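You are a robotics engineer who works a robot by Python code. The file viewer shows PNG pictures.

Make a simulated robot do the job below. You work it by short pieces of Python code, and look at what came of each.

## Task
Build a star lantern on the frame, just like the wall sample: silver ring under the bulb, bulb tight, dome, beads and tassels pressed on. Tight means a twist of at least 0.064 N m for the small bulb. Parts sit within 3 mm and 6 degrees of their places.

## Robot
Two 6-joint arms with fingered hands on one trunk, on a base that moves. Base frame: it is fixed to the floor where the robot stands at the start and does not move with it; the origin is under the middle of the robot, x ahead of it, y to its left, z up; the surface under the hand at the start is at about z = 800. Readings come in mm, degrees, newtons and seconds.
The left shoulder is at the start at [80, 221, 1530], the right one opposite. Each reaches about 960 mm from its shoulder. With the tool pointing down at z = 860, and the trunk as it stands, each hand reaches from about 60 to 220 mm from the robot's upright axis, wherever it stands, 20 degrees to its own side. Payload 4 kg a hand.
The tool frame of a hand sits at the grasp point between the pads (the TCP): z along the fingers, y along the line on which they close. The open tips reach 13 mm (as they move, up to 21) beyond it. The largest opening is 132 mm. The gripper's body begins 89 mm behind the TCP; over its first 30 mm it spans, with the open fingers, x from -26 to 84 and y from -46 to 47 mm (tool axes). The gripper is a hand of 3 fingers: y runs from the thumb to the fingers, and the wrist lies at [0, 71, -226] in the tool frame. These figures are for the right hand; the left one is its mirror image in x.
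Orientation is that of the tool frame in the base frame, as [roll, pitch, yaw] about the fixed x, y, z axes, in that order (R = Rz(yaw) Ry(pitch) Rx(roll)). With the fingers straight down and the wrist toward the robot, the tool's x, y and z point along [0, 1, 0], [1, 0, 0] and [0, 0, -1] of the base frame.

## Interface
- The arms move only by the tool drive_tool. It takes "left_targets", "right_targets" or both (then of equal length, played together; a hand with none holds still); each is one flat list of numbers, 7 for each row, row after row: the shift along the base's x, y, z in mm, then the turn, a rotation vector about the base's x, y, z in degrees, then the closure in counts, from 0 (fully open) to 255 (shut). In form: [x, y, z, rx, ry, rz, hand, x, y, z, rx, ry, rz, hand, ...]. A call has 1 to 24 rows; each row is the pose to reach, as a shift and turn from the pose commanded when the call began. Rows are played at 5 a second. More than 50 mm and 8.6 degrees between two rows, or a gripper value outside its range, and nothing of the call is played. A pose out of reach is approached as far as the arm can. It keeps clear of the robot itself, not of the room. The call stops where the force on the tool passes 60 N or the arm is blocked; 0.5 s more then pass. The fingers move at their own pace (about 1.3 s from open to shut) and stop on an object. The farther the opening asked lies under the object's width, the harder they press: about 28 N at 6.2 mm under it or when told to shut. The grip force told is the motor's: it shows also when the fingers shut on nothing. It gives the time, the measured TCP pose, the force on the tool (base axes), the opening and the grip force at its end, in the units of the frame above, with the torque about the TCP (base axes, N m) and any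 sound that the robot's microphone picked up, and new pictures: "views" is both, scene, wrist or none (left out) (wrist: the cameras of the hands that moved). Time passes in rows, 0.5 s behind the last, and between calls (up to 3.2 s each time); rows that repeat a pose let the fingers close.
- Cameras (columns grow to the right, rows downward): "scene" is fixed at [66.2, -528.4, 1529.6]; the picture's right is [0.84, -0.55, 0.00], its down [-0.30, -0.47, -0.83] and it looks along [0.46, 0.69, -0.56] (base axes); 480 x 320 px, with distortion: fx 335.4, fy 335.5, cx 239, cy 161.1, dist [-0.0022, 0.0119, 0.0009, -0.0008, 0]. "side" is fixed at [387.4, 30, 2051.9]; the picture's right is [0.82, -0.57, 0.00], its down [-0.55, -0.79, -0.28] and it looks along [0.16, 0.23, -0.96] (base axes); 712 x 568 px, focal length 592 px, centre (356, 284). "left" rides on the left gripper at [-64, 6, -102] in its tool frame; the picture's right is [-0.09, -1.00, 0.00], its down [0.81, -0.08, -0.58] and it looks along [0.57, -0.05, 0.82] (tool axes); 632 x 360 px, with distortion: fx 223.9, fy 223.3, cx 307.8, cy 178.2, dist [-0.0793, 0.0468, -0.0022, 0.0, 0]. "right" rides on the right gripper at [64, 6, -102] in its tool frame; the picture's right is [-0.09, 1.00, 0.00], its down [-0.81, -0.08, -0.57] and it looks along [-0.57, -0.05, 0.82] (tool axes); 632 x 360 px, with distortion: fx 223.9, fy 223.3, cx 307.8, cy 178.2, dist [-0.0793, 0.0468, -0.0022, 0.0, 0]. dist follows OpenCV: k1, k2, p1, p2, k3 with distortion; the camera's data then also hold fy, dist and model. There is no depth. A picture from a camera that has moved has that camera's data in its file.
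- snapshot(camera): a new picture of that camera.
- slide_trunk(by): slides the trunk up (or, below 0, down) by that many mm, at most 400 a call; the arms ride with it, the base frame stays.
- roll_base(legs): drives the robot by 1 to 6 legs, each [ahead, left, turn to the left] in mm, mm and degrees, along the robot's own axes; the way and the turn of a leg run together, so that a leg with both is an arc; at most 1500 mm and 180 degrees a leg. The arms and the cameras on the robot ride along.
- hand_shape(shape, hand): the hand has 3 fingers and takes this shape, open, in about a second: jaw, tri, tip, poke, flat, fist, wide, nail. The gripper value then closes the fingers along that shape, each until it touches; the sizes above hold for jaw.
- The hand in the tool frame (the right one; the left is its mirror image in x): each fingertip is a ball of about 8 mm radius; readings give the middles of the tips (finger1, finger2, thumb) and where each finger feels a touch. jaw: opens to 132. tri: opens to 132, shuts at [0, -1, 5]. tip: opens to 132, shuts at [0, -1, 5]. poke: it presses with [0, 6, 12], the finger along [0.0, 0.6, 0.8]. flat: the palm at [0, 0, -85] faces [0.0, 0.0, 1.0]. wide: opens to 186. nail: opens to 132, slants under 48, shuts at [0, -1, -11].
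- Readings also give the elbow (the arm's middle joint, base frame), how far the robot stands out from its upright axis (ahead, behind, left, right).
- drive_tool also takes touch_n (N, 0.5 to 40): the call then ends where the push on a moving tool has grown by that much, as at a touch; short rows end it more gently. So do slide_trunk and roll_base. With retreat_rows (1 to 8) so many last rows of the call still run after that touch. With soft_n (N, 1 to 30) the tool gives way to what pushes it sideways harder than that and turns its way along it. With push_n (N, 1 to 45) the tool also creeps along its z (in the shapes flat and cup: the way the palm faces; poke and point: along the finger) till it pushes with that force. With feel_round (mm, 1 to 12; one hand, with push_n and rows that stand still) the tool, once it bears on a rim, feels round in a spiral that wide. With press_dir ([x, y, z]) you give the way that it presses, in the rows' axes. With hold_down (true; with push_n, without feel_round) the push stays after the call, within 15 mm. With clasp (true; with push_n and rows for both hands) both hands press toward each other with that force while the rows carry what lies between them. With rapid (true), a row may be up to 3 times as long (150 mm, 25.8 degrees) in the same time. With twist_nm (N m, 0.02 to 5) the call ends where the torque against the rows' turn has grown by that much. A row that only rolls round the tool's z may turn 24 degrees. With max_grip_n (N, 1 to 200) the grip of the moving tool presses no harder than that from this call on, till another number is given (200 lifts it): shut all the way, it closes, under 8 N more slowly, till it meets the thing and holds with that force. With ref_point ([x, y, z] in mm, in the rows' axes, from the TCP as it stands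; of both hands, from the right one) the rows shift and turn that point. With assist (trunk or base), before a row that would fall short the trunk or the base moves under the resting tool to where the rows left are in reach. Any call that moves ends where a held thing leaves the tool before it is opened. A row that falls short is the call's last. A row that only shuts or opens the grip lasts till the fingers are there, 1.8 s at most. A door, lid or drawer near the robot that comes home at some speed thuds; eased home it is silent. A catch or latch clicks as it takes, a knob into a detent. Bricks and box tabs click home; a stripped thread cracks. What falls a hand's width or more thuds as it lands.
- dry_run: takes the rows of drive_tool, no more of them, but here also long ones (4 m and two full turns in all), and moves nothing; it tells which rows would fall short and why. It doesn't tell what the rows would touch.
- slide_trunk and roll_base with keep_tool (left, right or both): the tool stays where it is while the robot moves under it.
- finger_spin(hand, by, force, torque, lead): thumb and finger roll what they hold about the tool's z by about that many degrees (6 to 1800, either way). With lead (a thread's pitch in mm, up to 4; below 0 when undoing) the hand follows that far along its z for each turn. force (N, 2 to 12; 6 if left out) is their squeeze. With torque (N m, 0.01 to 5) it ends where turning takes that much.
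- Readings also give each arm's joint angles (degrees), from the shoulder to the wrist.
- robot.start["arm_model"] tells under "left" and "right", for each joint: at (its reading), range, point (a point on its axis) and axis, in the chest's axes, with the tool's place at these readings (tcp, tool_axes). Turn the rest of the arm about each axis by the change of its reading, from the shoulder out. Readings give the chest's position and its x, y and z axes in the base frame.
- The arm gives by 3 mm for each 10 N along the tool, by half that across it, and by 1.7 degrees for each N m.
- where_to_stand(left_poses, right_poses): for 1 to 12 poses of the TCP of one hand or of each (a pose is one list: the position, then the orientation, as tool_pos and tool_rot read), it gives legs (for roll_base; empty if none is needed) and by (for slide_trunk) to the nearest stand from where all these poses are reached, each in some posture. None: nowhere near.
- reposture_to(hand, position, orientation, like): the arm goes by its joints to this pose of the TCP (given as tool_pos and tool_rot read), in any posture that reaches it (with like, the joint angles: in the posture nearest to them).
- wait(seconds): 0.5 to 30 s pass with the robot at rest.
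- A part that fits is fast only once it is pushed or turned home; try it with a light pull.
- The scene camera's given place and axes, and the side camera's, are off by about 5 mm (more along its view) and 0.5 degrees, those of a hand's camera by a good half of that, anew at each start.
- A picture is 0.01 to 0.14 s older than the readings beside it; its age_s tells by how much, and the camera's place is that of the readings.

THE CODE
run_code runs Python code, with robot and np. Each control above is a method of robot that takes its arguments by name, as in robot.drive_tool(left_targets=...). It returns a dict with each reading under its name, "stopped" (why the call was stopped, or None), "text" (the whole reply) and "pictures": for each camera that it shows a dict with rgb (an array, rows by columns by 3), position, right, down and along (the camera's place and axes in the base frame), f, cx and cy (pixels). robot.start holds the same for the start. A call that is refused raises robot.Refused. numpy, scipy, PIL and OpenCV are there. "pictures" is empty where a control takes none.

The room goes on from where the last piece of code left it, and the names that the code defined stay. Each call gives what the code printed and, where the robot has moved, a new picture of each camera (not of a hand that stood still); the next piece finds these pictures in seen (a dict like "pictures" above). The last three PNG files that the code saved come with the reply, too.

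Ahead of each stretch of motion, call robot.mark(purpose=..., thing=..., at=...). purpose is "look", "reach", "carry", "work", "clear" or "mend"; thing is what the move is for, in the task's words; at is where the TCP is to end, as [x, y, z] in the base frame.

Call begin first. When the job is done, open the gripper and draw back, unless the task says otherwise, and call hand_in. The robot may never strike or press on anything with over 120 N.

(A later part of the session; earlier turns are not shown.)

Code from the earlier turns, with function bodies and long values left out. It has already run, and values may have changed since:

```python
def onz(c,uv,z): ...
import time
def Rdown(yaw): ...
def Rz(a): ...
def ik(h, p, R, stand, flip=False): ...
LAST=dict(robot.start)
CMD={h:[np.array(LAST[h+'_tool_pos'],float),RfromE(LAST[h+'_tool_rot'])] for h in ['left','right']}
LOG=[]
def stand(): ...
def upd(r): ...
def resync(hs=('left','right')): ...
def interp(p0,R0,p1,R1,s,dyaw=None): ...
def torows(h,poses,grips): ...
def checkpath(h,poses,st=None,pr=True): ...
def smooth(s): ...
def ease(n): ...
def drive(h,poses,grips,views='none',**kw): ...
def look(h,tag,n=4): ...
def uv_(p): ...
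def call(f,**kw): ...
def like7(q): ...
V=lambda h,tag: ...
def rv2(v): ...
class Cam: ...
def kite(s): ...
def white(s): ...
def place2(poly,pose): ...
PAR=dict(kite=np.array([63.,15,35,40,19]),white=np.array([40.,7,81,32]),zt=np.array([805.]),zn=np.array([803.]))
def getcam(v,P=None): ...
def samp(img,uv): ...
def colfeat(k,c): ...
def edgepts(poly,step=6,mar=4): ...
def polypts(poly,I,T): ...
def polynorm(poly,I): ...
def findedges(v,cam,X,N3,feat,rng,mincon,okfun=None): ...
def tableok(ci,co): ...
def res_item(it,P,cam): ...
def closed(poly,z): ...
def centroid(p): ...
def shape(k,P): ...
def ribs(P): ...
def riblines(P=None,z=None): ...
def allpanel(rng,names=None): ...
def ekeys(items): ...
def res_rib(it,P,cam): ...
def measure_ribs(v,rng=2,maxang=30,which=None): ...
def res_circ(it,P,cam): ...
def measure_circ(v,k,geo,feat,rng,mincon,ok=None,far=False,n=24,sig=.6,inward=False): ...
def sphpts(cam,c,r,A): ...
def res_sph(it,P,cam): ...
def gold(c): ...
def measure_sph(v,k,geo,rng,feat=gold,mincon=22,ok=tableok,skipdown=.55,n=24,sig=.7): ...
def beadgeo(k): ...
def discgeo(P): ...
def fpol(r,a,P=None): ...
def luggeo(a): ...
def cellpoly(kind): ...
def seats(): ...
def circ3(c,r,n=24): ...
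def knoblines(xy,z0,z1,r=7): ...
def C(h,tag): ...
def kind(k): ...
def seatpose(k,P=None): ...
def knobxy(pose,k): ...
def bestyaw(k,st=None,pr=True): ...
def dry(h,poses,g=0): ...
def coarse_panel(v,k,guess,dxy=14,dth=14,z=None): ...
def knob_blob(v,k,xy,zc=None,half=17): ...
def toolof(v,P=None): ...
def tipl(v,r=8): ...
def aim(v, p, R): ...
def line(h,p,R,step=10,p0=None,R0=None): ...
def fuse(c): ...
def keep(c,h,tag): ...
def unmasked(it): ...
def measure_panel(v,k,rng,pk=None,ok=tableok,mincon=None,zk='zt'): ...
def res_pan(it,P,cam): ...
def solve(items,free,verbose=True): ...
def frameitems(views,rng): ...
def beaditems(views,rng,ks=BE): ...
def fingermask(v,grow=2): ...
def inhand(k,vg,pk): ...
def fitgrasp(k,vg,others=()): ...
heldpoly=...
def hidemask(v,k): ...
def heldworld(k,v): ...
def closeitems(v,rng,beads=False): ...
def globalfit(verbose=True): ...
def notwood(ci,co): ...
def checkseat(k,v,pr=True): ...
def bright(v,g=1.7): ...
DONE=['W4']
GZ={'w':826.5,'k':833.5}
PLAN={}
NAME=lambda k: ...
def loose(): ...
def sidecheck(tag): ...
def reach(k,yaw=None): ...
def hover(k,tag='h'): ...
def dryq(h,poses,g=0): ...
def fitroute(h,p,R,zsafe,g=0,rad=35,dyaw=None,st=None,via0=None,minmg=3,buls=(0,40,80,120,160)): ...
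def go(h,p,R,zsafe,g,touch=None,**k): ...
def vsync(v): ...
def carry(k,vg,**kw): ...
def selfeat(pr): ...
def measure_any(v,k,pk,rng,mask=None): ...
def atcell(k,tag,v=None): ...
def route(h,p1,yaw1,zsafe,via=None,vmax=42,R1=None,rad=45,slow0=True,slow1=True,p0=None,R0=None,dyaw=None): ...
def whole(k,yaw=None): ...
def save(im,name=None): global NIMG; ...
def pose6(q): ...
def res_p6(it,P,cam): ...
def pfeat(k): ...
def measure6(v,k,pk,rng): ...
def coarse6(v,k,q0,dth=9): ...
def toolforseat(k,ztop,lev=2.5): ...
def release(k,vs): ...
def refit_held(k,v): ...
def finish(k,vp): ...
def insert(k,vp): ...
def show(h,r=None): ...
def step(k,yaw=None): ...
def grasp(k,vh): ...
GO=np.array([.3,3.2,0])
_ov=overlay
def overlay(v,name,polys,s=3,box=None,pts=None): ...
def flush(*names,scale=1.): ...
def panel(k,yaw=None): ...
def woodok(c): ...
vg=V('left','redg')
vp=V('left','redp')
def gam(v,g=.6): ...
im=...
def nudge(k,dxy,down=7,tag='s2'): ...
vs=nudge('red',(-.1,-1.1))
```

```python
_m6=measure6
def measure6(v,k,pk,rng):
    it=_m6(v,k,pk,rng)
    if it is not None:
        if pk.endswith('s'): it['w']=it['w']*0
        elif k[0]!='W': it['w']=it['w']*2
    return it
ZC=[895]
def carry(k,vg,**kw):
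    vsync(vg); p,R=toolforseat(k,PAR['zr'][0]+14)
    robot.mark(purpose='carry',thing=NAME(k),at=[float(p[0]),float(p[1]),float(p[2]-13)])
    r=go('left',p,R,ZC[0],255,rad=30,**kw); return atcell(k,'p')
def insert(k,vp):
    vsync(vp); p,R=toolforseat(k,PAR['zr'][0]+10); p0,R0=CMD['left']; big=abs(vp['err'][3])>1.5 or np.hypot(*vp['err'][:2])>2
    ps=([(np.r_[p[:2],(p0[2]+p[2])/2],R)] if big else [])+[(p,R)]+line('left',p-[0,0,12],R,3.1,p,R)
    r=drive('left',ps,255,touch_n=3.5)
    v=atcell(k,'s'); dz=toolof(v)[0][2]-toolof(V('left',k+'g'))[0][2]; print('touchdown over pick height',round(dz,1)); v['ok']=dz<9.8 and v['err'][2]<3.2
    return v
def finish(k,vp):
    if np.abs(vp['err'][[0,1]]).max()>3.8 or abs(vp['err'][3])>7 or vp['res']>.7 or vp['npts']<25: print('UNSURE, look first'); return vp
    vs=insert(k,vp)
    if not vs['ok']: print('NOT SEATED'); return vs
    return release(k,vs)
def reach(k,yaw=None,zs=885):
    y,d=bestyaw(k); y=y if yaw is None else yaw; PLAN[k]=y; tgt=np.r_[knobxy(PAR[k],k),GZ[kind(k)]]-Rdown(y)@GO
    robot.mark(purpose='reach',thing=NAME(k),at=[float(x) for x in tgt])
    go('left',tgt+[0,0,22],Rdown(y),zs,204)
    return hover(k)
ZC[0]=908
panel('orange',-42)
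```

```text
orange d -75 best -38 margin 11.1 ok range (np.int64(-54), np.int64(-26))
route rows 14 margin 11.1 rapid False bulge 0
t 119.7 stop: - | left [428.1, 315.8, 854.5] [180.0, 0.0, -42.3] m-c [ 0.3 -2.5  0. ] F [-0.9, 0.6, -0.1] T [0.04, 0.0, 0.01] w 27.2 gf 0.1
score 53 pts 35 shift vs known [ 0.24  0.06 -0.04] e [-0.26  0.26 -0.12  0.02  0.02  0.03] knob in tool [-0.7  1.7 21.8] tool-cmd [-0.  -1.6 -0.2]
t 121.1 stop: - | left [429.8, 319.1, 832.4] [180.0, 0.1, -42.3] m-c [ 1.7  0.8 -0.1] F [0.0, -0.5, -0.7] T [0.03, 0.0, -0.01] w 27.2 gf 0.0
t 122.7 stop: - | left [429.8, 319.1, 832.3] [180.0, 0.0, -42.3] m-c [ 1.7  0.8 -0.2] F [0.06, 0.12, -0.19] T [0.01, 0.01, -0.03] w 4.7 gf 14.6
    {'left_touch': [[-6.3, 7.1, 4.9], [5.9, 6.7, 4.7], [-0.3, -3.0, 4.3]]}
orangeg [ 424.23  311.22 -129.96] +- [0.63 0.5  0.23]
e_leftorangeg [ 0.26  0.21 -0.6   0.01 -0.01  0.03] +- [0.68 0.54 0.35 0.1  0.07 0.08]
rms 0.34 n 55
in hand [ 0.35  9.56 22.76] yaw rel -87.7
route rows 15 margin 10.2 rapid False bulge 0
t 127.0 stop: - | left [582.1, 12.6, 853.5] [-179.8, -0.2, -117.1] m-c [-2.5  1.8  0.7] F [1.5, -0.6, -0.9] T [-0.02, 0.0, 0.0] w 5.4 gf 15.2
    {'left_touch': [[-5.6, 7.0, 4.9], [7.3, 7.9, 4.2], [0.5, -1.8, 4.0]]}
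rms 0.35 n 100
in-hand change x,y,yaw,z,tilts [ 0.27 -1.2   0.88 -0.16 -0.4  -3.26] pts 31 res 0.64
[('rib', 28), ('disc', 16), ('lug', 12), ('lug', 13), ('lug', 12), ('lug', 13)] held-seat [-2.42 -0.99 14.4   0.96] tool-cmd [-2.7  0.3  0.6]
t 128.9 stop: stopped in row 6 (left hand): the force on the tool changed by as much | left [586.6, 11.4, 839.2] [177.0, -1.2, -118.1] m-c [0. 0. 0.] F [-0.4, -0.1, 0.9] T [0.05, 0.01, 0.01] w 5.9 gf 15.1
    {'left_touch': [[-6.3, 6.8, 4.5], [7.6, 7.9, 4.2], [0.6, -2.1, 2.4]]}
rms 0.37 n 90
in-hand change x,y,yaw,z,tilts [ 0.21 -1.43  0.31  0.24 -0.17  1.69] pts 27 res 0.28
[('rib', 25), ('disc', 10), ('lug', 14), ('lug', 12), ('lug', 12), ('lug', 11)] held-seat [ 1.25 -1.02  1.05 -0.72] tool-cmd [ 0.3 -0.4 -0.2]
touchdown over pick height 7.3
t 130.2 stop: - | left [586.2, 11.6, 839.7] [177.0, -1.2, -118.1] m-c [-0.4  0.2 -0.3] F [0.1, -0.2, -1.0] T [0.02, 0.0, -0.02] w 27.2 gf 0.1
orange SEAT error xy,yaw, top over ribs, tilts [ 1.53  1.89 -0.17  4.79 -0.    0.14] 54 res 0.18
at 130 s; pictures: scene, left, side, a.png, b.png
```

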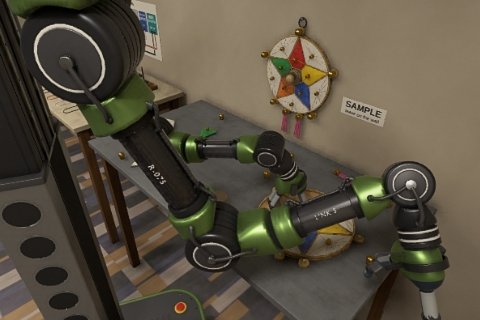

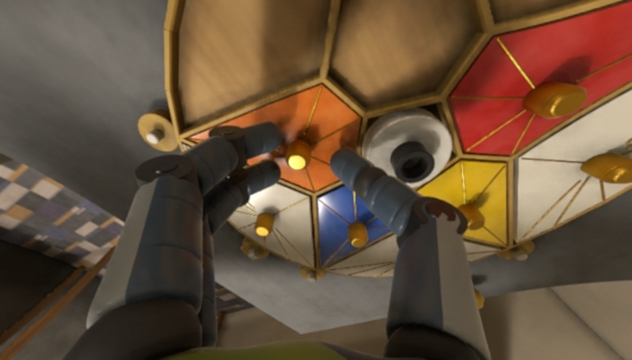

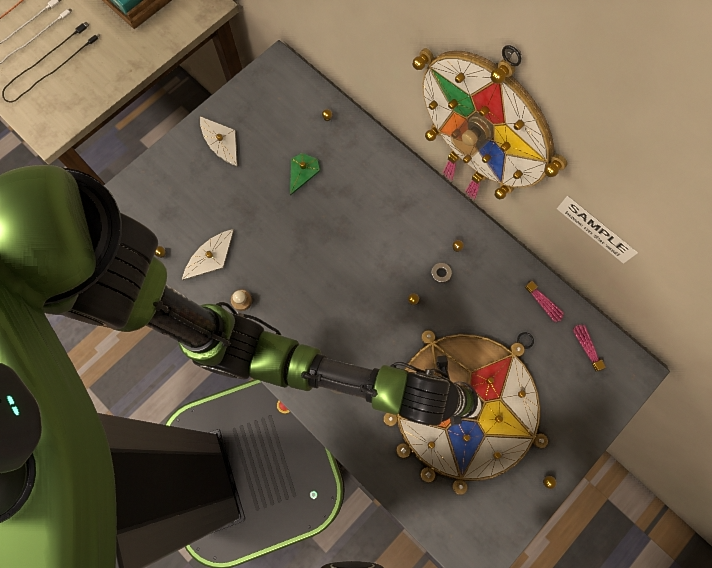

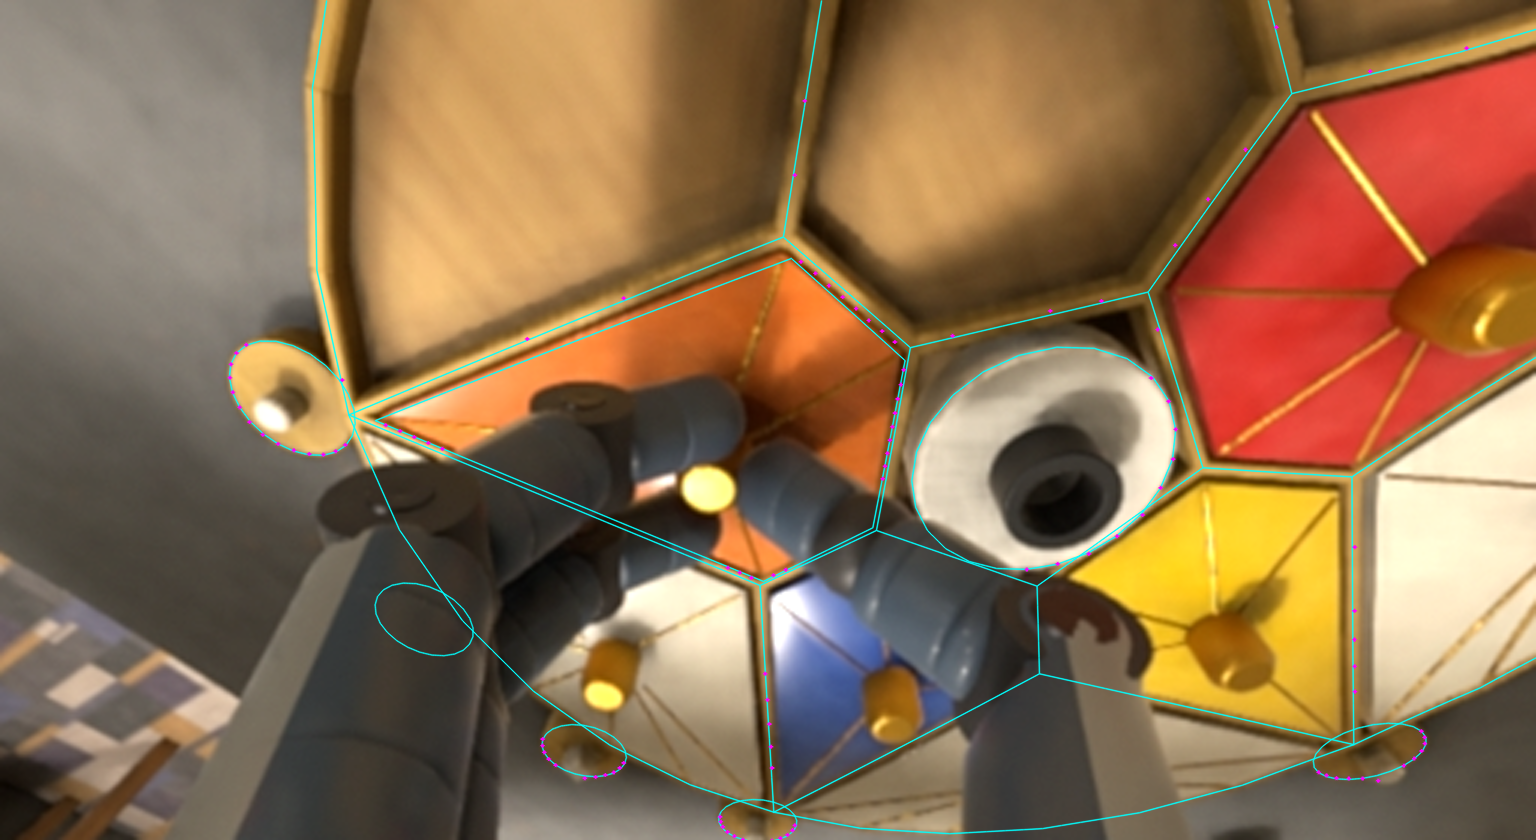

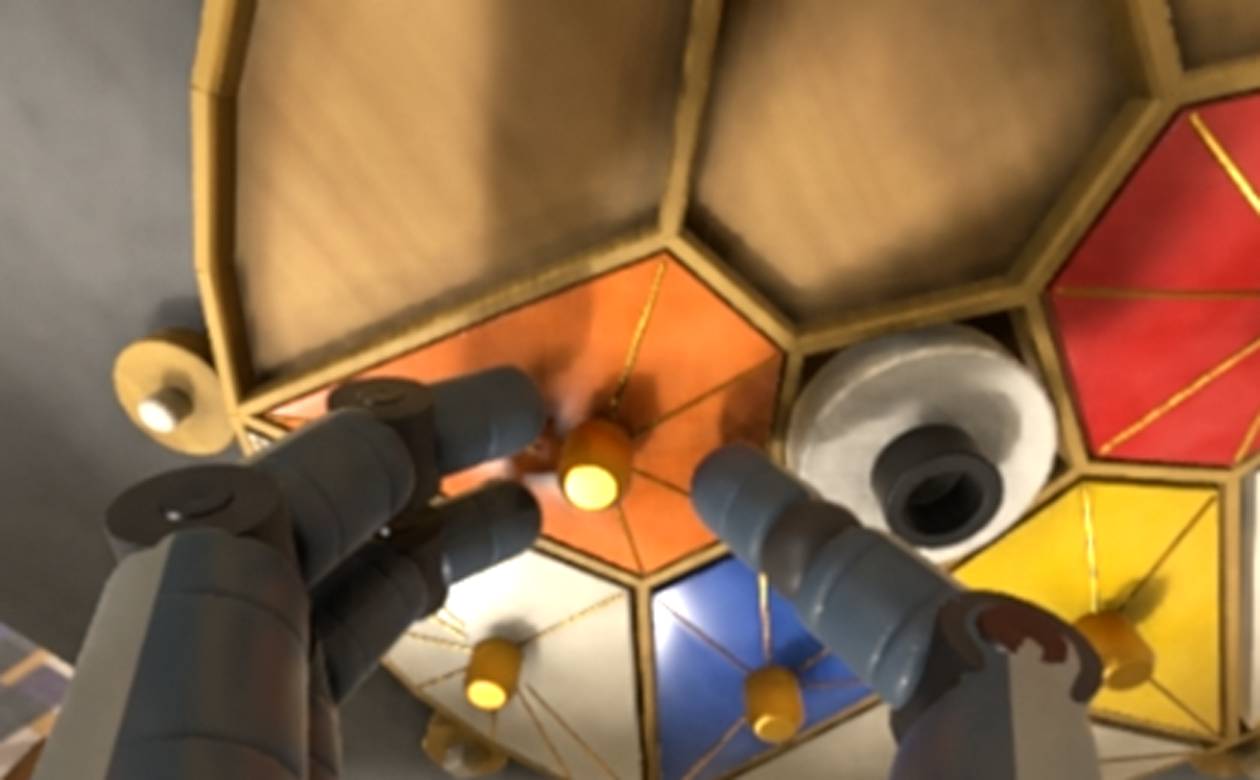

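```python
_tfs=toolforseat
def toolforseat(k,ztop,lev=6): return _tfs(k,ztop,lev)
def panel(k,yaw=None):
    vr=whole(k,yaw)
    if k in DONE: flush('b.png',scale=.6); return True
    flush(); return False
ZC[0]=895
panel('green')
```

```text
green d -128 best 20 margin 15.1 ok range (np.int64(8), np.int64(40))
route rows 22 margin 16.2 rapid False bulge 0
t 135.8 stop: - | left [659.6, 634.8, 853.9] [179.8, 0.1, 20.3] m-c [-1.   0.3 -0.6] F [0.8, 0.5, 0.0] T [0.0, 0.02, 0.03] w 27.2 gf 0.1
score 37 pts 38 shift vs known [0.36 0.13 0.12] e [ 0.65  0.86 -0.09 -0.04 -0.03  0.01] knob in tool [ 0.7  4.4 22. ] tool-cmd [-0.4  1.3 -0. ]
t 137.3 stop: - | left [662.4, 633.5, 832.0] [-179.8, -0.3, 19.8] m-c [ 1.5 -1.1 -0.5] F [-0.8, -1.1, -1.3] T [0.02, 0.03, 0.0] w 27.2 gf 0.0
t 139.1 stop: - | left [662.8, 633.0, 831.6] [-179.8, -0.3, 19.8] m-c [ 1.9 -1.6 -0.9] F [0.01, 0.1, -0.01] T [-0.03, 0.0, -0.01] w 4.7 gf 14.6
    {'left_touch': [[-6.3, 5.8, 4.9], [6.5, 4.0, 4.1], [-0.2, -3.8, 5.1]]}
greeng [ 657.7   629.41 -152.19] +- [0.29 0.31 0.16]
e_leftgreeng [ 0.33  1.24 -0.55 -0.04 -0.01  0.05] +- [0.39 0.36 0.27 0.08 0.07 0.08]
rms 0.41 n 68
in hand [-6.1   3.11 23.56] yaw rel -172.05
route rows 21 margin 16.4 rapid False bulge 0
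t 144.4 stop: - | left [652.8, 47.4, 852.9] [-179.9, 0.1, -105.0] m-c [ 1.5 -1.9 -0.7] F [-0.1, 0.7, -0.9] T [-0.04, 0.02, 0.01] w 4.6 gf 14.6
    {'left_touch': [[-6.7, 6.7, 5.1], [5.8, 2.9, 4.6], [0.2, -4.5, 6.0]]}
rms 0.44 n 108
in-hand change x,y,yaw,z,tilts [-0.36 -0.06  0.65 -0.36  2.21  0.78] pts 54 res 0.49
[('rib', 47), ('disc', 15), ('lug', 13), ('lug', 13), ('lug', 6), ('lug', 8)] held-seat [ 0.28 -1.92 12.92  0.52] tool-cmd [ 0.6 -1.9 -0.7]
t 146.0 stop: stopped in row 5 (left hand): the force on the tool changed by as much | left [652.5, 50.2, 844.0] [-179.9, 0.1, -105.4] m-c [0. 0. 0.] F [1.4, -1.3, 0.9] T [-0.02, -0.03, 0.0] w 4.0 gf 13.5
    {'left_touch': [[-6.7, 5.5, 5.0], [5.6, 3.9, 5.3], [0.9, -4.3, 5.8]]}
rms 0.31 n 97
in-hand change x,y,yaw,z,tilts [-0.11 -0.49  0.7  -0.41  2.4   1.49] pts 54 res 0.37
[('rib', 42), ('disc', 11), ('lug', 13), ('lug', 13), ('lug', 6), ('lug', 6)] held-seat [0.43 0.7  5.32 0.09] tool-cmd [-0.7  0.3  1.3]
touchdown over pick height 12.7
NOT SEATED
at 146 s; pictures: scene, left, side, a.png
```

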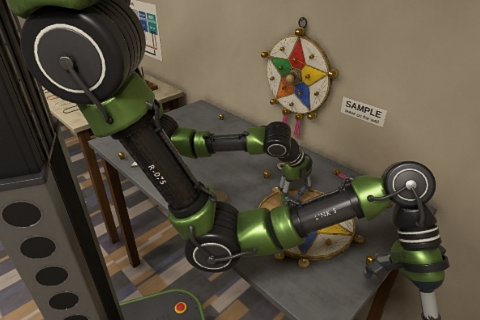

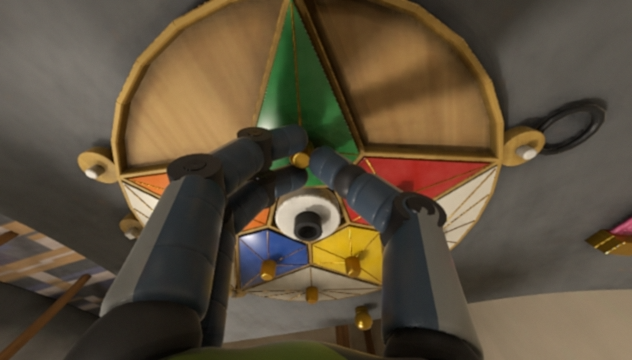

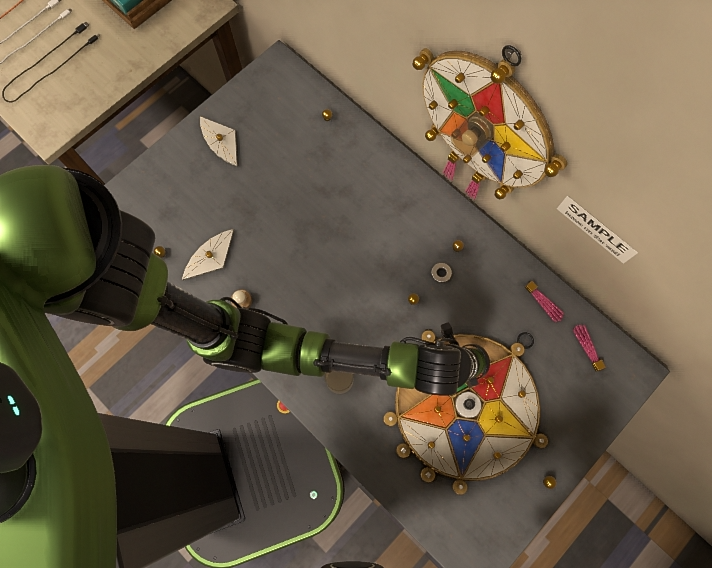

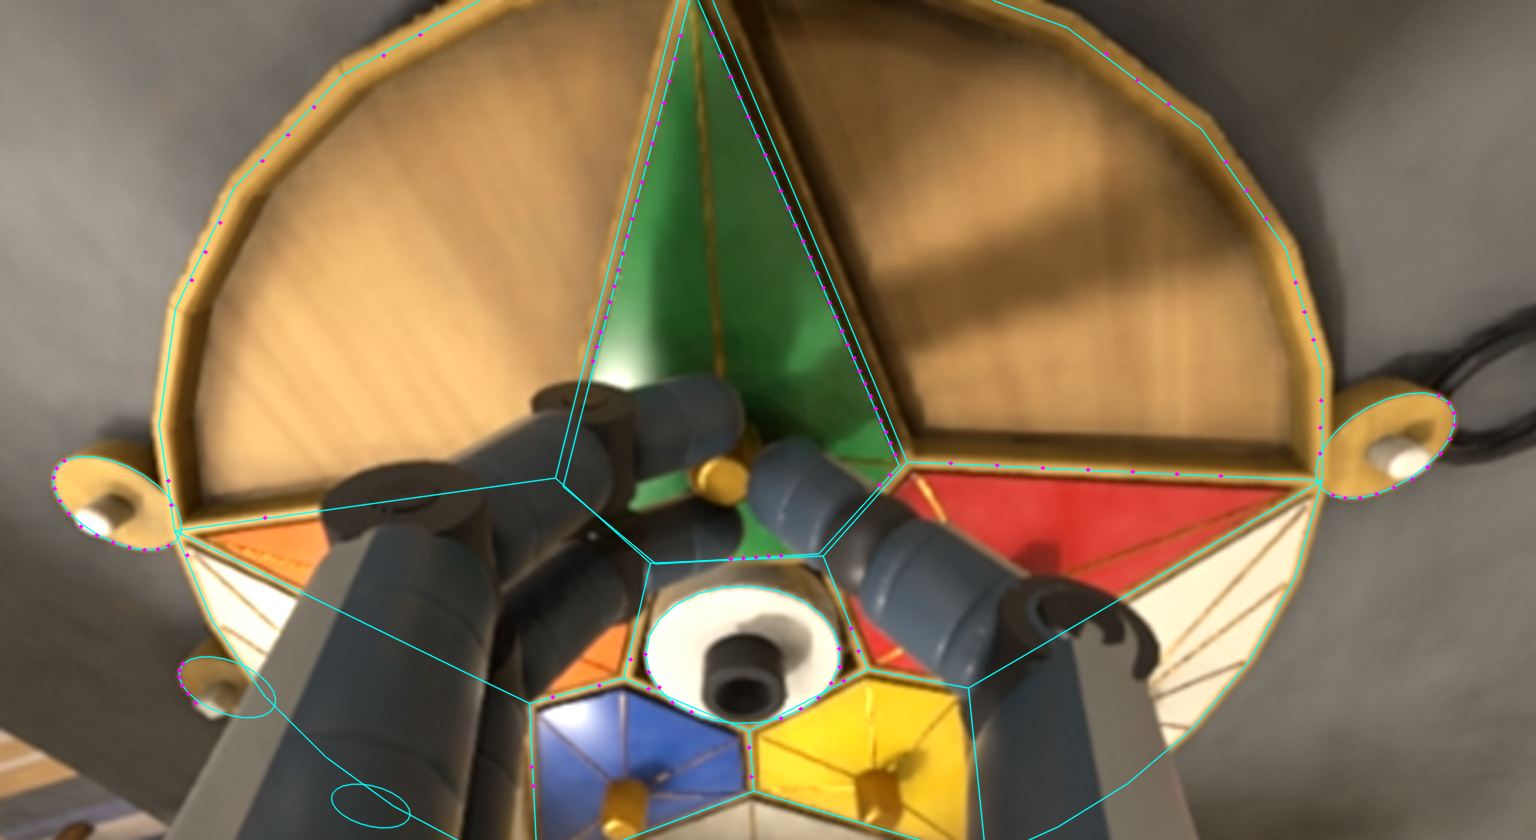

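```python
vs=nudge('green',(.7,-.6))
if vs['ok']: vr=release('green',vs); flush('b.png',scale=.6)
flush()
```

```text
t 147.5 stop: stopped in row 4 (left hand): the force on the tool changed by as much | left [651.2, 49.0, 841.1] [-179.9, 0.1, -105.4] m-c [0. 0. 0.] F [-0.2, 0.9, 1.4] T [-0.03, -0.01, 0.0] w 3.4 gf 12.3
    {'left_touch': [[-7.4, 6.1, 5.9], [5.8, 3.9, 6.0], [0.1, -4.3, 5.8]]}
rms 0.35 n 112
in-hand change x,y,yaw,z,tilts [-0.37 -0.36  0.92 -0.24  0.9   0.79] pts 55 res 0.45
[('rib', 57), ('disc', 11), ('lug', 13), ('lug', 13), ('lug', 6), ('lug', 6)] held-seat [-0.07 -0.31  1.22  0.35] tool-cmd [ 0.3  0.3 -0.1]
touchdown over pick height 8.4
t 148.6 stop: - | left [652.1, 49.7, 839.7] [-179.9, 0.1, -105.3] m-c [ 0.9  0.7 -2.2] F [0.0, 0.1, 0.0] T [-0.01, 0.04, 0.01] w 28.7 gf 0.1
green SEAT error xy,yaw, top over ribs, tilts [ 0.33  0.16  0.34  0.4  -0.55  0.3 ] 59 res 0.3
at 149 s; pictures: scene, left, side, b.png
```

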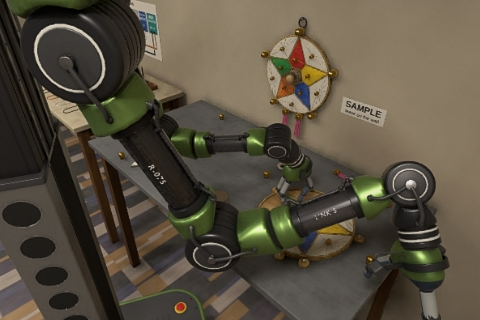

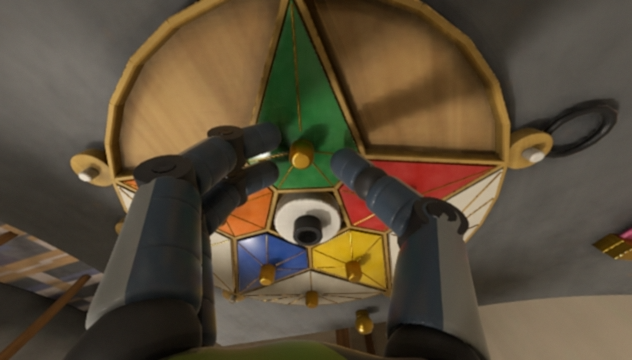

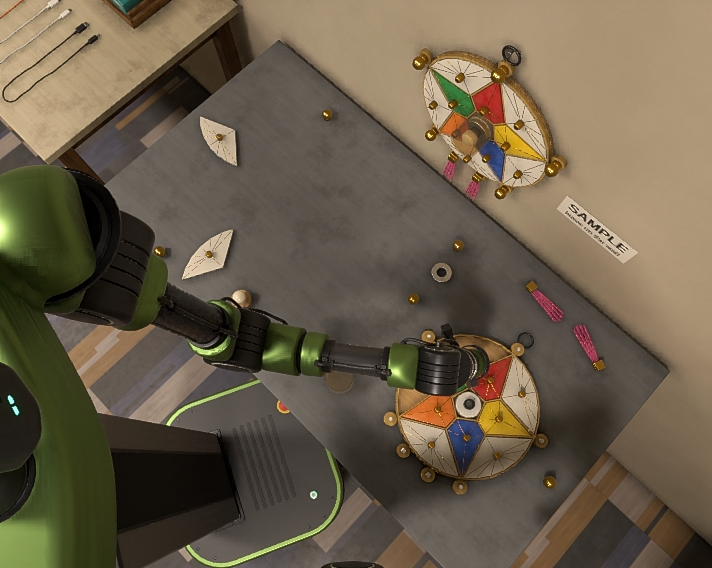

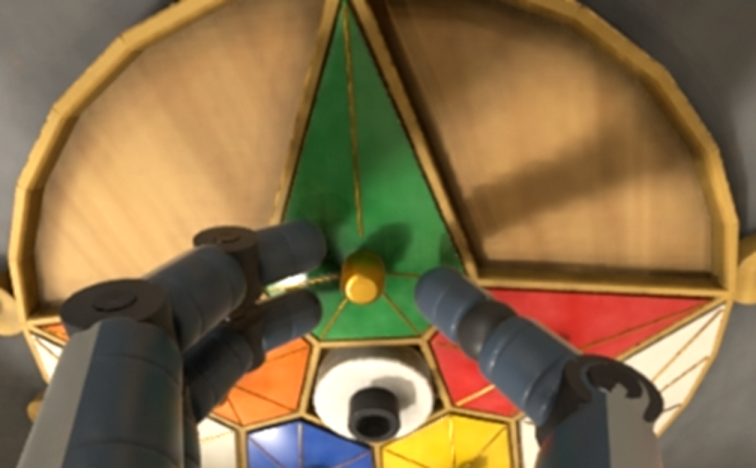

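```python
st=stand()
for k in ['yellow','blue','W3','W1','red','orange','green']:
    a,b,c,d=[V('left',k+t) for t in 'hgps']
    qa=ik('left',*toolof(a),st)[0]; qb=ik('left',*toolof(b),st)[0]; qc=ik('left',*b['cmd'],st)[0]
    print(k,'cmd dq',np.round(qc-qa,2)[:3],'err',np.round(qb-qc,2),'xyz',np.round(toolof(b)[0]-b['cmd'][0],1),'| hover err',np.round(qa-ik('left',*a['cmd'],st)[0],2)[:3],'| cell hover err',np.round(ik('left',*toolof(c),st)[0]-ik('left',*c['cmd'],st)[0],2)[:3])
```

```text
yellow cmd dq [-0.52 -0.33 -3.72] err [-0.04  0.15 -0.22 -0.07 -0.32  0.28] xyz [ 0.2 -0.3 -0.8] | hover err [0.6  0.14 0.04] | cell hover err [-0.14  0.16 -0.67]
blue cmd dq [ 0.03  1.17 -5.85] err [-0.16 -0.01 -0.03 -0.11 -0.23  0.09] xyz [ 0.1 -1.4 -0.1] | hover err [ 0.01  0.09 -0.15] | cell hover err [0.48 0.1  0.21]
W3 cmd dq [ 0.13 -0.13 -3.66] err [ 0.23  0.33 -0.24  0.14 -0.08 -0.34] xyz [1.3 0.9 0.2] | hover err [-0.12 -0.14  0.23] | cell hover err [-0.06 -0.03  0.37]
W1 cmd dq [-0.14  0.29 -3.99] err [-0.09 -0.06  0.07 -0.05 -0.1   0.12] xyz [-0.3 -1.  -0.1] | hover err [ 0.12 -0.14  0.1 ] | cell hover err [-0.01  0.27 -0.52]
red cmd dq [ 0.21 -0.11 -3.82] err [ 0.06  0.27 -0.56  0.04  0.29  0.16] xyz [ 1.9  0.  -1.2] | hover err [-0.21  0.01  0.28] | cell hover err [-0.23 -0.68  1.6 ]
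orange cmd dq [ 0.42  0.02 -3.66] err [ 0.65  0.17 -0.2   0.05  0.65 -0.65] xyz [ 2.3  0.2 -0.7] | hover err [-0.34  0.13 -0.07] | cell hover err [-0.22 -0.42  0.58]
green cmd dq [-0.28 -0.26 -3.36] err [-0.18 -0.03  0.02 -0.15  0.22  0.2 ] xyz [ 1.4 -0.3  0.1] | hover err [ 0.27  0.16 -0.17] | cell hover err [-0.16  0.21 -0.41]
at 149 s; pictures: none, as the robot has not moved
```

```python
def insert(k,vp):
    vsync(vp); p,R=toolforseat(k,PAR['zr'][0]+10); p0,R0=CMD['left']; p[:2]=p0[:2]+.7*(p[:2]-p0[:2]); big=abs(vp['err'][3])>1.5 or np.hypot(*vp['err'][:2])>2
    ps=([(np.r_[p[:2],(p0[2]+p[2])/2],R)] if big else [])+[(p,R)]+line('left',p-[0,0,12],R,3.1,p,R)
    r=drive('left',ps,255,touch_n=4)
    v=atcell(k,'s'); dz=toolof(v)[0][2]-toolof(V('left',k+'g'))[0][2]; print('touchdown over pick height',round(dz,1)); v['ok']=dz<9.8 and v['err'][2]<3.2
    return v
GZ['w']=825.4
panel('W2')
```

```text
W2 d -62 best -8 margin 21.3 ok range (np.int64(-22), np.int64(22))
route rows 22 margin 15.5 rapid False bulge 0
t 154.2 stop: - | left [542.8, 810.9, 845.3] [-180.0, 0.2, -8.0] m-c [-0.2  0.9 -2.1] F [-0.3, 0.3, 0.6] T [-0.01, -0.02, -0.01] w 28.1 gf 0.0
score 56 pts 44 shift vs known [0.27 0.06 0.17] e [-0.24  0.26 -0.05  0.01  0.    0.03] knob in tool [ 1.5  4.1 19.6] tool-cmd [-0.7  1.1 -2.4]
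t 155.5 stop: - | left [543.4, 809.7, 827.1] [179.9, -0.3, -8.2] m-c [ 0.2 -0.3  1.7] F [-0.2, 0.0, 0.5] T [0.01, 0.04, 0.0] w 28.1 gf 0.1
t 157.3 stop: - | left [543.2, 809.7, 826.9] [179.9, -0.3, -8.2] m-c [-0.  -0.3  1.5] F [-0.19, 0.12, 0.09] T [-0.04, -0.05, 0.01] w 5.7 gf 10.6
    {'left_touch': [[-6.0, 6.2, 5.2], [5.6, 6.1, 5.3], [-0.4, -3.6, 4.5]]}
W2g [542.47 806.65 181.  ] +- [0.67 0.5  0.15]
e_leftW2g [ 0.28  0.36 -0.36 -0.   -0.01  0.04] +- [0.69 0.52 0.3  0.1  0.08 0.08]
rms 0.35 n 58
in hand [-0.83  2.42 17.51] yaw rel -170.87
route rows 22 margin 19.7 rapid False bulge 0
t 163.0 stop: - | left [591.1, 82.9, 848.6] [179.7, -0.2, -69.7] m-c [ 2.3 -0.5  1.1] F [0.5, -0.5, -0.6] T [0.0, -0.01, 0.01] w 5.1 gf 10.2
    {'left_touch': [[-6.4, 4.7, 4.9], [6.7, 6.3, 3.9], [0.0, -4.1, 4.2]]}
rms 0.32 n 102
in-hand change x,y,yaw,z,tilts [ 0.3   0.2   0.62  0.17  0.16 -3.03] pts 61 res 0.61
[('rib', 35), ('disc', 10), ('lug', 5), ('lug', 12), ('lug', 12), ('lug', 11), ('lug', 11)] held-seat [ 1.05  0.72 15.49  0.97] tool-cmd [0.8 0.6 1.3]
t 164.9 stop: stopped in row 5 (left hand): the force on the tool changed by as much | left [590.4, 83.9, 833.1] [-179.8, 0.2, -70.7] m-c [0. 0. 0.] F [0.6, -0.8, 0.0] T [-0.03, 0.0, -0.02] w 4.1 gf 14.8
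    {'left_touch': [[-5.6, 5.2, 5.1], [6.1, 5.4, 5.1], [-0.9, -4.1, 4.0]]}
rms 0.44 n 97
in-hand change x,y,yaw,z,tilts [-0.68 -0.79  0.57 -0.38  0.62  0.28] pts 73 res 0.22
[('rib', 30), ('disc', 10), ('lug', 6), ('lug', 12), ('lug', 12), ('lug', 11), ('lug', 10)] held-seat [-0.1  -0.17  0.54 -0.06] tool-cmd [-1.   0.1  1.4]
touchdown over pick height 7.9
t 166.0 stop: - | left [589.1, 83.3, 834.0] [-179.8, 0.2, -70.7] m-c [-1.3 -0.6  0.1] F [-1.1, -0.7, -0.9] T [-0.01, 0.01, 0.01] w 26.9 gf 0.0
W2 SEAT error xy,yaw, top over ribs, tilts [-0.42 -0.1   0.38  0.24  0.21 -0.1 ] 79 res 0.18
at 166 s; pictures: scene, left, side, b.png
```

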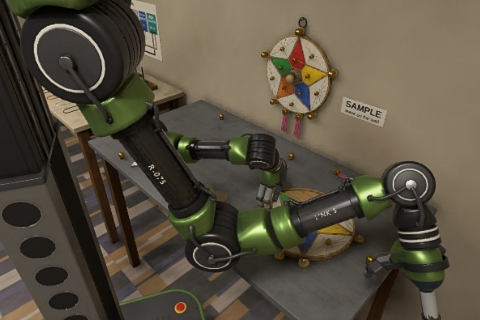

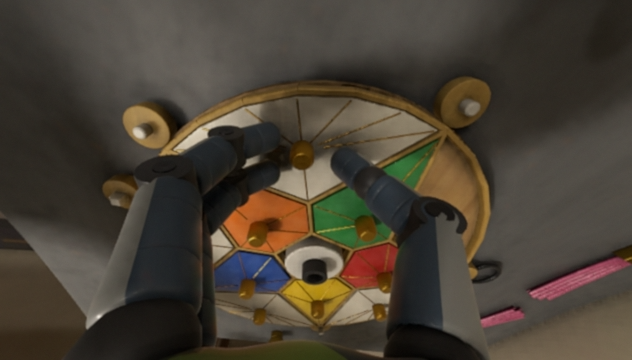

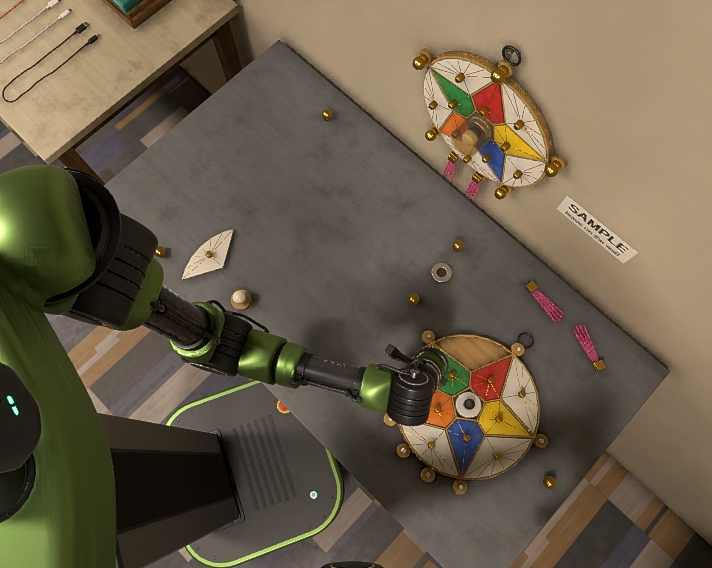

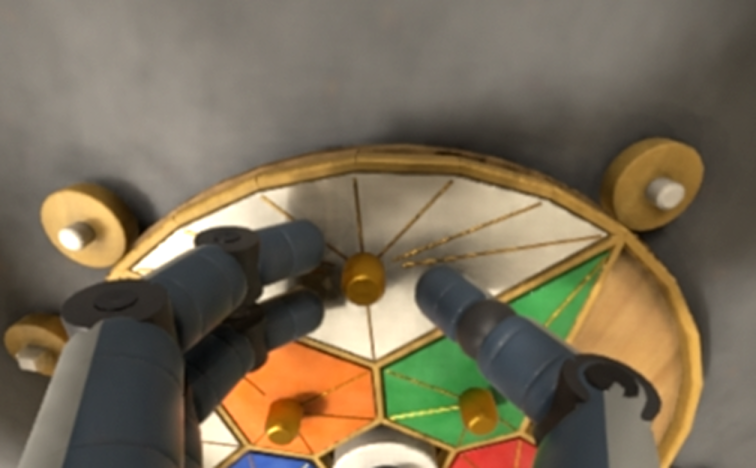

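```python
def bodyclear(h,e,st):
    l=Rz(-st[2])@(e-[st[0],st[1],0]); dx=max(l[0]+20,0); dy=max(abs(l[1])-95,0); return np.hypot(dx,dy)-92
def mprof(h,p,st,ys,zs=(822,900)):
    out=[]
    for y in ys:
        m=1e9
        for z in zs:
            q,mg,e=ik(h,[p[0],p[1],z],Rdown(y),st)
            if q is None: m=min(m,mg);continue
            mg=min(mg,(q[2]-12)*0.7,bodyclear(h,e,st)/2)
            if (q[5]>0)==(h=='left'): mg=-50
            m=min(m,mg)
        out.append(m)
    return np.array(out)
FCc=PAR['frame'][:2]
J2={'W5':(PAR['W5'][:2],seatpose('W5')[:2],-56),'ring':((772,246),FCc,None),'bulb':((376,444),FCc,None),'dome':((455,179),FCc,None),'b1':(PAR['b1'],fpol(162,144),None),'b3':(PAR['b3'],fpol(162,0),None),'b4':(PAR['b4'],fpol(162,-144),None),'b2':(PAR['b2'],fpol(162,72),None)}
ys=np.arange(-180,180,10)
def score2(st,keys):
    res={}; cache={}
    def mp(p,d=0):
        key=(round(p[0]),round(p[1]),d)
        if key not in cache: cache[key]=mprof('left',p,st,ys+d,(825,890))
        return cache[key]
    for k in keys:
        a,b,d=J2[k]
        res[k]=min(mp(a).max(),mp(b).max()) if d is None else np.minimum(mp(a),mp(b,d)).max()
    return res
out=[];t0=time.time()
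for hd in (-15,0,15,30):
  for sx,sy in [(140,250),(180,250),(220,250),(140,320),(180,320),(220,320),(180,390),(220,390),(260,250),(260,320)]:
    for z in (1350,1410):
        o=Rz(hd)@[83,221,0]; st=(sx-o[0],sy-o[1],hd,z); s=score2(st,J2); out.append((min(v for k,v in s.items() if k!='b2'),np.round(st),{k:round(v) for k,v in s.items()}))
out.sort(key=lambda x:-x[0])
for o in out[:10]: print(o)
print(time.time()-t0)
```

```text
(np.float64(14.129478827660073), array([ 219.,   17.,   30., 1410.]), {'W5': 27, 'ring': 34, 'bulb': 17, 'dome': 20, 'b1': 29, 'b3': 20, 'b4': 14, 'b2': -70})
(np.float64(13.855904188615455), array([ 179.,   17.,   30., 1350.]), {'W5': 25, 'ring': 31, 'bulb': 14, 'dome': 17, 'b1': 25, 'b3': 17, 'b4': 20, 'b2': -74})
(np.float64(12.388833971050673), array([ 259.,   17.,   30., 1410.]), {'W5': 20, 'ring': 27, 'bulb': 12, 'dome': 16, 'b1': 25, 'b3': 30, 'b4': 13, 'b2': -42})
(np.float64(11.901959550218493), array([ 117.,   15.,   15., 1350.]), {'W5': 25, 'ring': 31, 'bulb': 12, 'dome': 17, 'b1': 25, 'b3': 17, 'b4': 29, 'b2': -74})
(np.float64(10.687320346157264), array([ 219.,   17.,   30., 1350.]), {'W5': 22, 'ring': 30, 'bulb': 11, 'dome': 12, 'b1': 22, 'b3': 28, 'b4': 14, 'b2': -44})
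(np.float64(9.913203205407179), array([  57.,   29.,    0., 1350.]), {'W5': 25, 'ring': 31, 'bulb': 10, 'dome': 17, 'b1': 25, 'b3': 17, 'b4': 29, 'b2': -74})
(np.float64(8.952388178249343), array([ 157.,   15.,   15., 1410.]), {'W5': 26, 'ring': 36, 'bulb': 9, 'dome': 20, 'b1': 29, 'b3': 20, 'b4': 29, 'b2': -70})
(np.float64(8.09249416957617), array([ 259.,   87.,   30., 1410.]), {'W5': 9, 'ring': 26, 'bulb': 12, 'dome': 19, 'b1': 14, 'b3': 22, 'b4': 8, 'b2': 8})
(np.float64(7.474799993204449), array([ 157.,   15.,   15., 1350.]), {'W5': 22, 'ring': 30, 'bulb': 7, 'dome': 12, 'b1': 22, 'b3': 28, 'b4': 28, 'b2': -44})
(np.float64(7.463508287963165), array([ 259.,   17.,   30., 1350.]), {'W5': 19, 'ring': 27, 'bulb': 8, 'dome': 7, 'b1': 18, 'b3': 34, 'b4': 11, 'b2': -15})
20.96686291694641
at 166 s; pictures: none, as the robot has not moved
```

```python
out=[];keys=[k for k in J2 if k!='b2']
for hd in (0,5):
  for sx in (130,150,170,190):
   for sy in (180,210,240,270):
    for z in (1370,1410):
        o=Rz(hd)@[83,221,0]; st=(sx-o[0],sy-o[1],hd,z); s=score2(st,keys); out.append((round(min(s.values()),1),np.round(st),{k:round(v) for k,v in s.items()}))
out.sort(key=lambda x:-x[0])
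for o in out[:8]: print(o)
print([o for o in out if o[1][3]==1410][:3])
```

```text
(np.float64(16.2), array([  67.,  -41.,    0., 1370.]), {'W5': 29, 'ring': 32, 'bulb': 20, 'dome': 16, 'b1': 23, 'b3': 17, 'b4': 31})
(np.float64(16.2), array([  87.,  -47.,    5., 1370.]), {'W5': 29, 'ring': 32, 'bulb': 20, 'dome': 16, 'b1': 23, 'b3': 17, 'b4': 31})
(np.float64(15.8), array([  87.,  -41.,    0., 1410.]), {'W5': 33, 'ring': 33, 'bulb': 16, 'dome': 21, 'b1': 27, 'b3': 16, 'b4': 35})
(np.float64(15.8), array([ 107.,  -47.,    5., 1410.]), {'W5': 33, 'ring': 33, 'bulb': 16, 'dome': 21, 'b1': 27, 'b3': 16, 'b4': 35})
(np.float64(14.9), array([  87.,  -41.,    0., 1370.]), {'W5': 28, 'ring': 31, 'bulb': 17, 'dome': 15, 'b1': 21, 'b3': 22, 'b4': 30})
(np.float64(14.9), array([ 107.,  -47.,    5., 1370.]), {'W5': 28, 'ring': 31, 'bulb': 17, 'dome': 15, 'b1': 21, 'b3': 22, 'b4': 30})
(np.float64(14.3), array([ 127.,  -47.,    5., 1410.]), {'W5': 31, 'ring': 35, 'bulb': 14, 'dome': 18, 'b1': 25, 'b3': 21, 'b4': 34})
(np.float64(13.9), array([ 107.,  -41.,    0., 1410.]), {'W5': 31, 'ring': 35, 'bulb': 14, 'dome': 18, 'b1': 25, 'b3': 21, 'b4': 34})
[(np.float64(15.8), array([  87.,  -41.,    0., 1410.]), {'W5': 33, 'ring': 33, 'bulb': 16, 'dome': 21, 'b1': 27, 'b3': 16, 'b4': 35}), (np.float64(15.8), array([ 107.,  -47.,    5., 1410.]), {'W5': 33, 'ring': 33, 'bulb': 16, 'dome': 21, 'b1': 27, 'b3': 16, 'b4': 35}), (np.float64(14.3), array([ 127.,  -47.,    5., 1410.]), {'W5': 31, 'ring': 35, 'bulb': 14, 'dome': 18, 'b1': 25, 'b3': 21, 'b4': 34})]
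at 166 s; pictures: none, as the robot has not moved
```

```python
print('bench corner',onz(C('right','start'),[[320,282]],760),onz(C('right','start'),[[320,282]],900))
def legto(x,y,hd):
    b=LAST['robot x, y, heading']; d=(Rz(-b[2])@[x-b[0],y-b[1],0])[:2]; th=np.radians(hd-b[2])
    if abs(th)>1e-4: d=(Rz(-np.degrees(th)/2)[:2,:2]@d)*(th/2)/np.sin(th/2)
    return [float(d[0]),float(d[1]),float(np.degrees(th))]
def before(p,yaw,stB):
    s=stand(); rel=Rz(-stB[2])@(np.array(p,float)-[stB[0],stB[1],0]); return Rz(s[2])@rel+[s[0],s[1],0],yaw-stB[2]+s[2]
def roll(stB):
    r=call('roll_base',legs=[legto(*stB[:3])]); resync(); show('left',r); print(r['robot x, y, heading'],r['right_tool_pos'],r['right_tool_rot']); return r
stB=(105,-35,0,1410)
y,d=bestyaw('W5',stB); tgt=np.r_[knobxy(PAR['W5'],'W5'),GZ['w']]-Rdown(y)@GO
robot.mark(purpose='reach',thing='white panel',at=[float(x) for x in tgt])
p,yb=before(np.r_[tgt[:2],885],y,stB); print(p,yb)
go('left',p,Rdown(yb),885,204)
roll(stB)
go('left',tgt+[0,0,22],Rdown(y),None,204,buls=(0,)); PLAN['W5']=y
vh=hover('W5'); print(vh['ok']); flush(scale=.5)
```

```text
bench corner [[ 663.04122733 -768.25163107  760.        ]] [[ 671.09072582 -520.79475251  900.        ]]
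W5 d -56 best 8 margin 30.0 ok range (np.int64(-16), np.int64(58))
[540.52475065 703.3329134  885.        ] -7.1
route rows 19 margin 21.4 rapid False bulge 0
t 171.0 stop: - | left [541.1, 701.8, 883.6] [179.9, -0.1, -7.2] m-c [ 0.6 -1.5 -1.4] F [0.6, -0.7, -0.3] T [0.03, -0.04, 0.04] w 26.5 gf 0.0
t 173.2 stop: - | left [367.7, 566.4, 885.1] [-180.0, 0.1, 8.4] m-c [0. 0. 0.] F [0.2, -0.5, 0.5] T [0.01, -0.01, -0.02] w 26.5 gf 0.0
[106.9, -45.9, 0.4] [630.8, -486.6, 970.4] [179.9, -0.3, -179.7]
route rows 3 margin 30.5 rapid False bulge 0
t 174.3 stop: - | left [369.1, 574.1, 845.2] [179.8, 0.0, 7.9] m-c [-2.5  1.6 -2.2] F [0.7, 0.4, -0.6] T [0.01, -0.02, 0.0] w 26.5 gf 0.0
score 58 pts 49 shift vs known [ 0.47 -0.65 -0.12] e [ 0.03 -0.01  0.27 -0.01 -0.04  0.02] knob in tool [ 3.5  5.8 20.7] tool-cmd [-3.   1.6 -1.3]
True
at 174 s; pictures: scene, right, left, side, a.png
```

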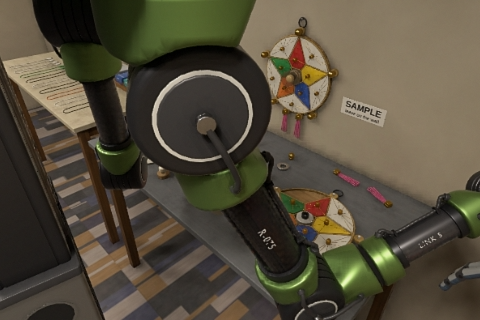

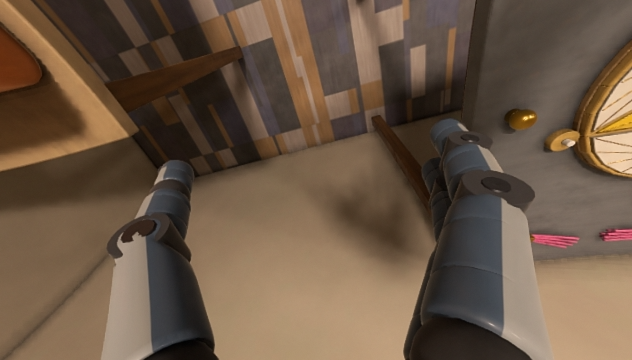

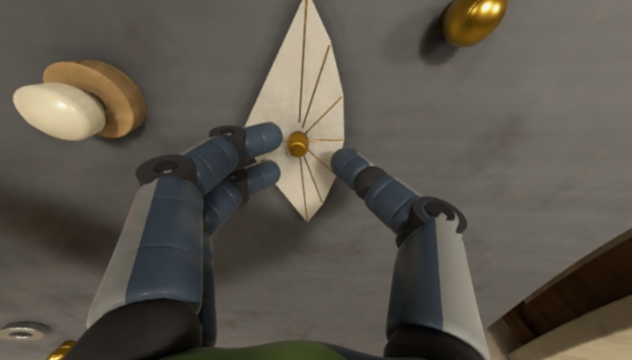

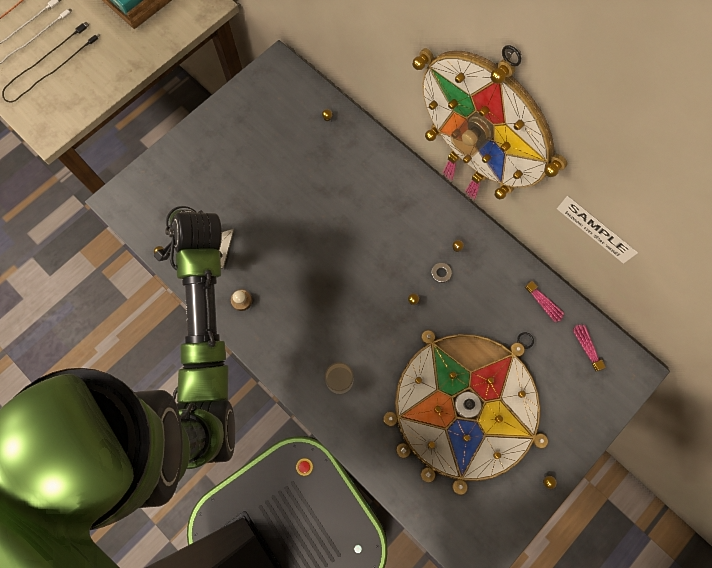

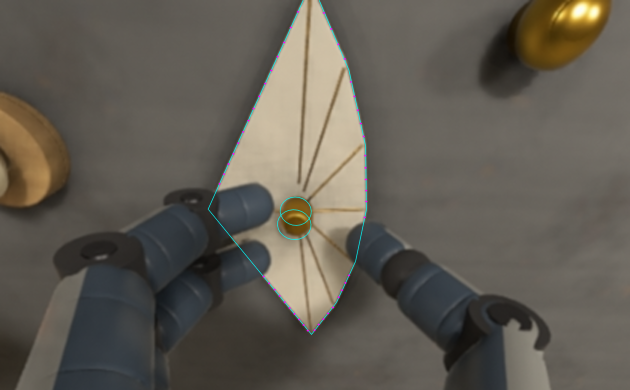

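```python
def grasp(k,vh,gain=.75):
    y=PLAN[k]; kx=knobxy(PAR[k+'hh'],k); vsync(vh); p=np.r_[kx,GZ[kind(k)]]-Rdown(y)@GO; R=Rdown(y)
    p0=CMD['left'][0]; p[:2]=p0[:2]+gain*(p[:2]-p0[:2]); ps=[(np.r_[p0[:2]+(p[:2]-p0[:2])*a,p0[2]+(p[2]-p0[2])*b],R) for a,b in((.8,.25),(1,.6),(1,.88),(1,1))]
    r=drive('left',ps,204,touch_n=3)
    if r['stopped']: return None
    r=drive('left',[(p,R)]*2,255,max_grip_n=15)
    if r['left_grasp_force']<6: r=drive('left',[(p,R)]*2,255)
    vg=look('left',k+'g'); PAR[k]=PAR[k+'hh'].copy(); it=fitgrasp(k,vg,[o for o in loose() if o!=k]); return vg
GZ['w']=825.0; ZC[0]=900
vg=grasp('W5',vh)
if vg is not None and sum(t is not None for t in (LOG[-1].get('left_touch') or []))==3:
    vp=carry('W5',vg); vr=finish('W5',vp)
flush('b.png',scale=.6) if 'W5' in DONE else flush()
```

```text
t 175.6 stop: - | left [372.1, 573.2, 824.7] [-179.8, -0.2, 7.8] m-c [ 0.9  0.8 -0.3] F [0.5, 0.4, -0.1] T [0.0, -0.01, 0.04] w 26.5 gf 0.0
t 177.2 stop: - | left [372.3, 573.3, 824.3] [-179.9, -0.2, 7.9] m-c [ 1.1  0.9 -0.7] F [-0.05, -0.06, 0.88] T [-0.02, 0.02, -0.02] w 4.6 gf 15.1
    {'left_touch': [[-6.7, 8.4, 7.8], [5.7, 7.2, 4.1], [0.2, -2.2, 4.0]]}
W5g [372.72 569.51 101.82] +- [0.22 0.33 0.13]
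e_leftW5g [-0.24 -0.61 -0.34 -0.04  0.01  0.01] +- [0.27 0.37 0.24 0.09 0.09 0.1 ]
rms 0.35 n 58
in hand [ 0.14  2.83 16.06] yaw rel 93.91
route rows 19 margin 25.7 rapid False bulge 0
t 182.3 stop: - | left [721.5, 68.5, 846.0] [-179.8, -0.2, -46.8] m-c [ 1.3 -1.  -0.1] F [0.2, -0.2, -0.5] T [-0.07, 0.01, 0.03] w 4.0 gf 15.3
    {'left_touch': [[-7.4, 7.3, 6.8], [5.6, 6.4, 3.8], [0.8, -3.1, 4.0]]}
rms 0.40 n 36
in-hand change x,y,yaw,z,tilts [ 0.04 -0.07 -0.42 -0.18  0.31 -1.33] pts 73 res 0.31
[('rib', 10), ('disc', 11), ('lug', 9)] held-seat [ 1.18 -0.33 13.33 -0.32] tool-cmd [ 1.1 -0.3 -0.5]
t 183.6 stop: - | left [721.9, 69.9, 832.5] [-180.0, 0.3, -46.2] m-c [1.4 0.5 2.2] F [0.0, 0.8, 3.0] T [-0.02, 0.07, 0.04] w 4.0 gf 15.3
    {'left_touch': [[-6.8, 7.3, 7.9], [5.8, 6.3, 3.8], [-1.3, -2.9, 3.2]]}
rms 0.39 n 39
in-hand change x,y,yaw,z,tilts [-0.3  -0.29 -0.38 -0.31 -0.08  0.38] pts 73 res 0.29
[('rib', 9), ('disc', 12), ('lug', 12)] held-seat [-0.09  0.66  0.65  0.21] tool-cmd [-0.   0.9  2.8]
touchdown over pick height 8.0
t 185.0 stop: - | left [721.6, 70.0, 832.4] [180.0, 0.2, -46.3] m-c [1.1 0.6 1.3] F [0.4, 0.1, 4.2] T [-0.05, 0.05, 0.0] w 29.8 gf 0.1
    {'left_touch': [[-7.2, 23.9, 15.7], [6.6, 24.1, 14.3], None]}
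W5 SEAT error xy,yaw, top over ribs, tilts [-0.61  0.14 -0.19  0.28  0.01  0.14] 76 res 0.28
at 185 s; pictures: scene, left, side, b.png
```

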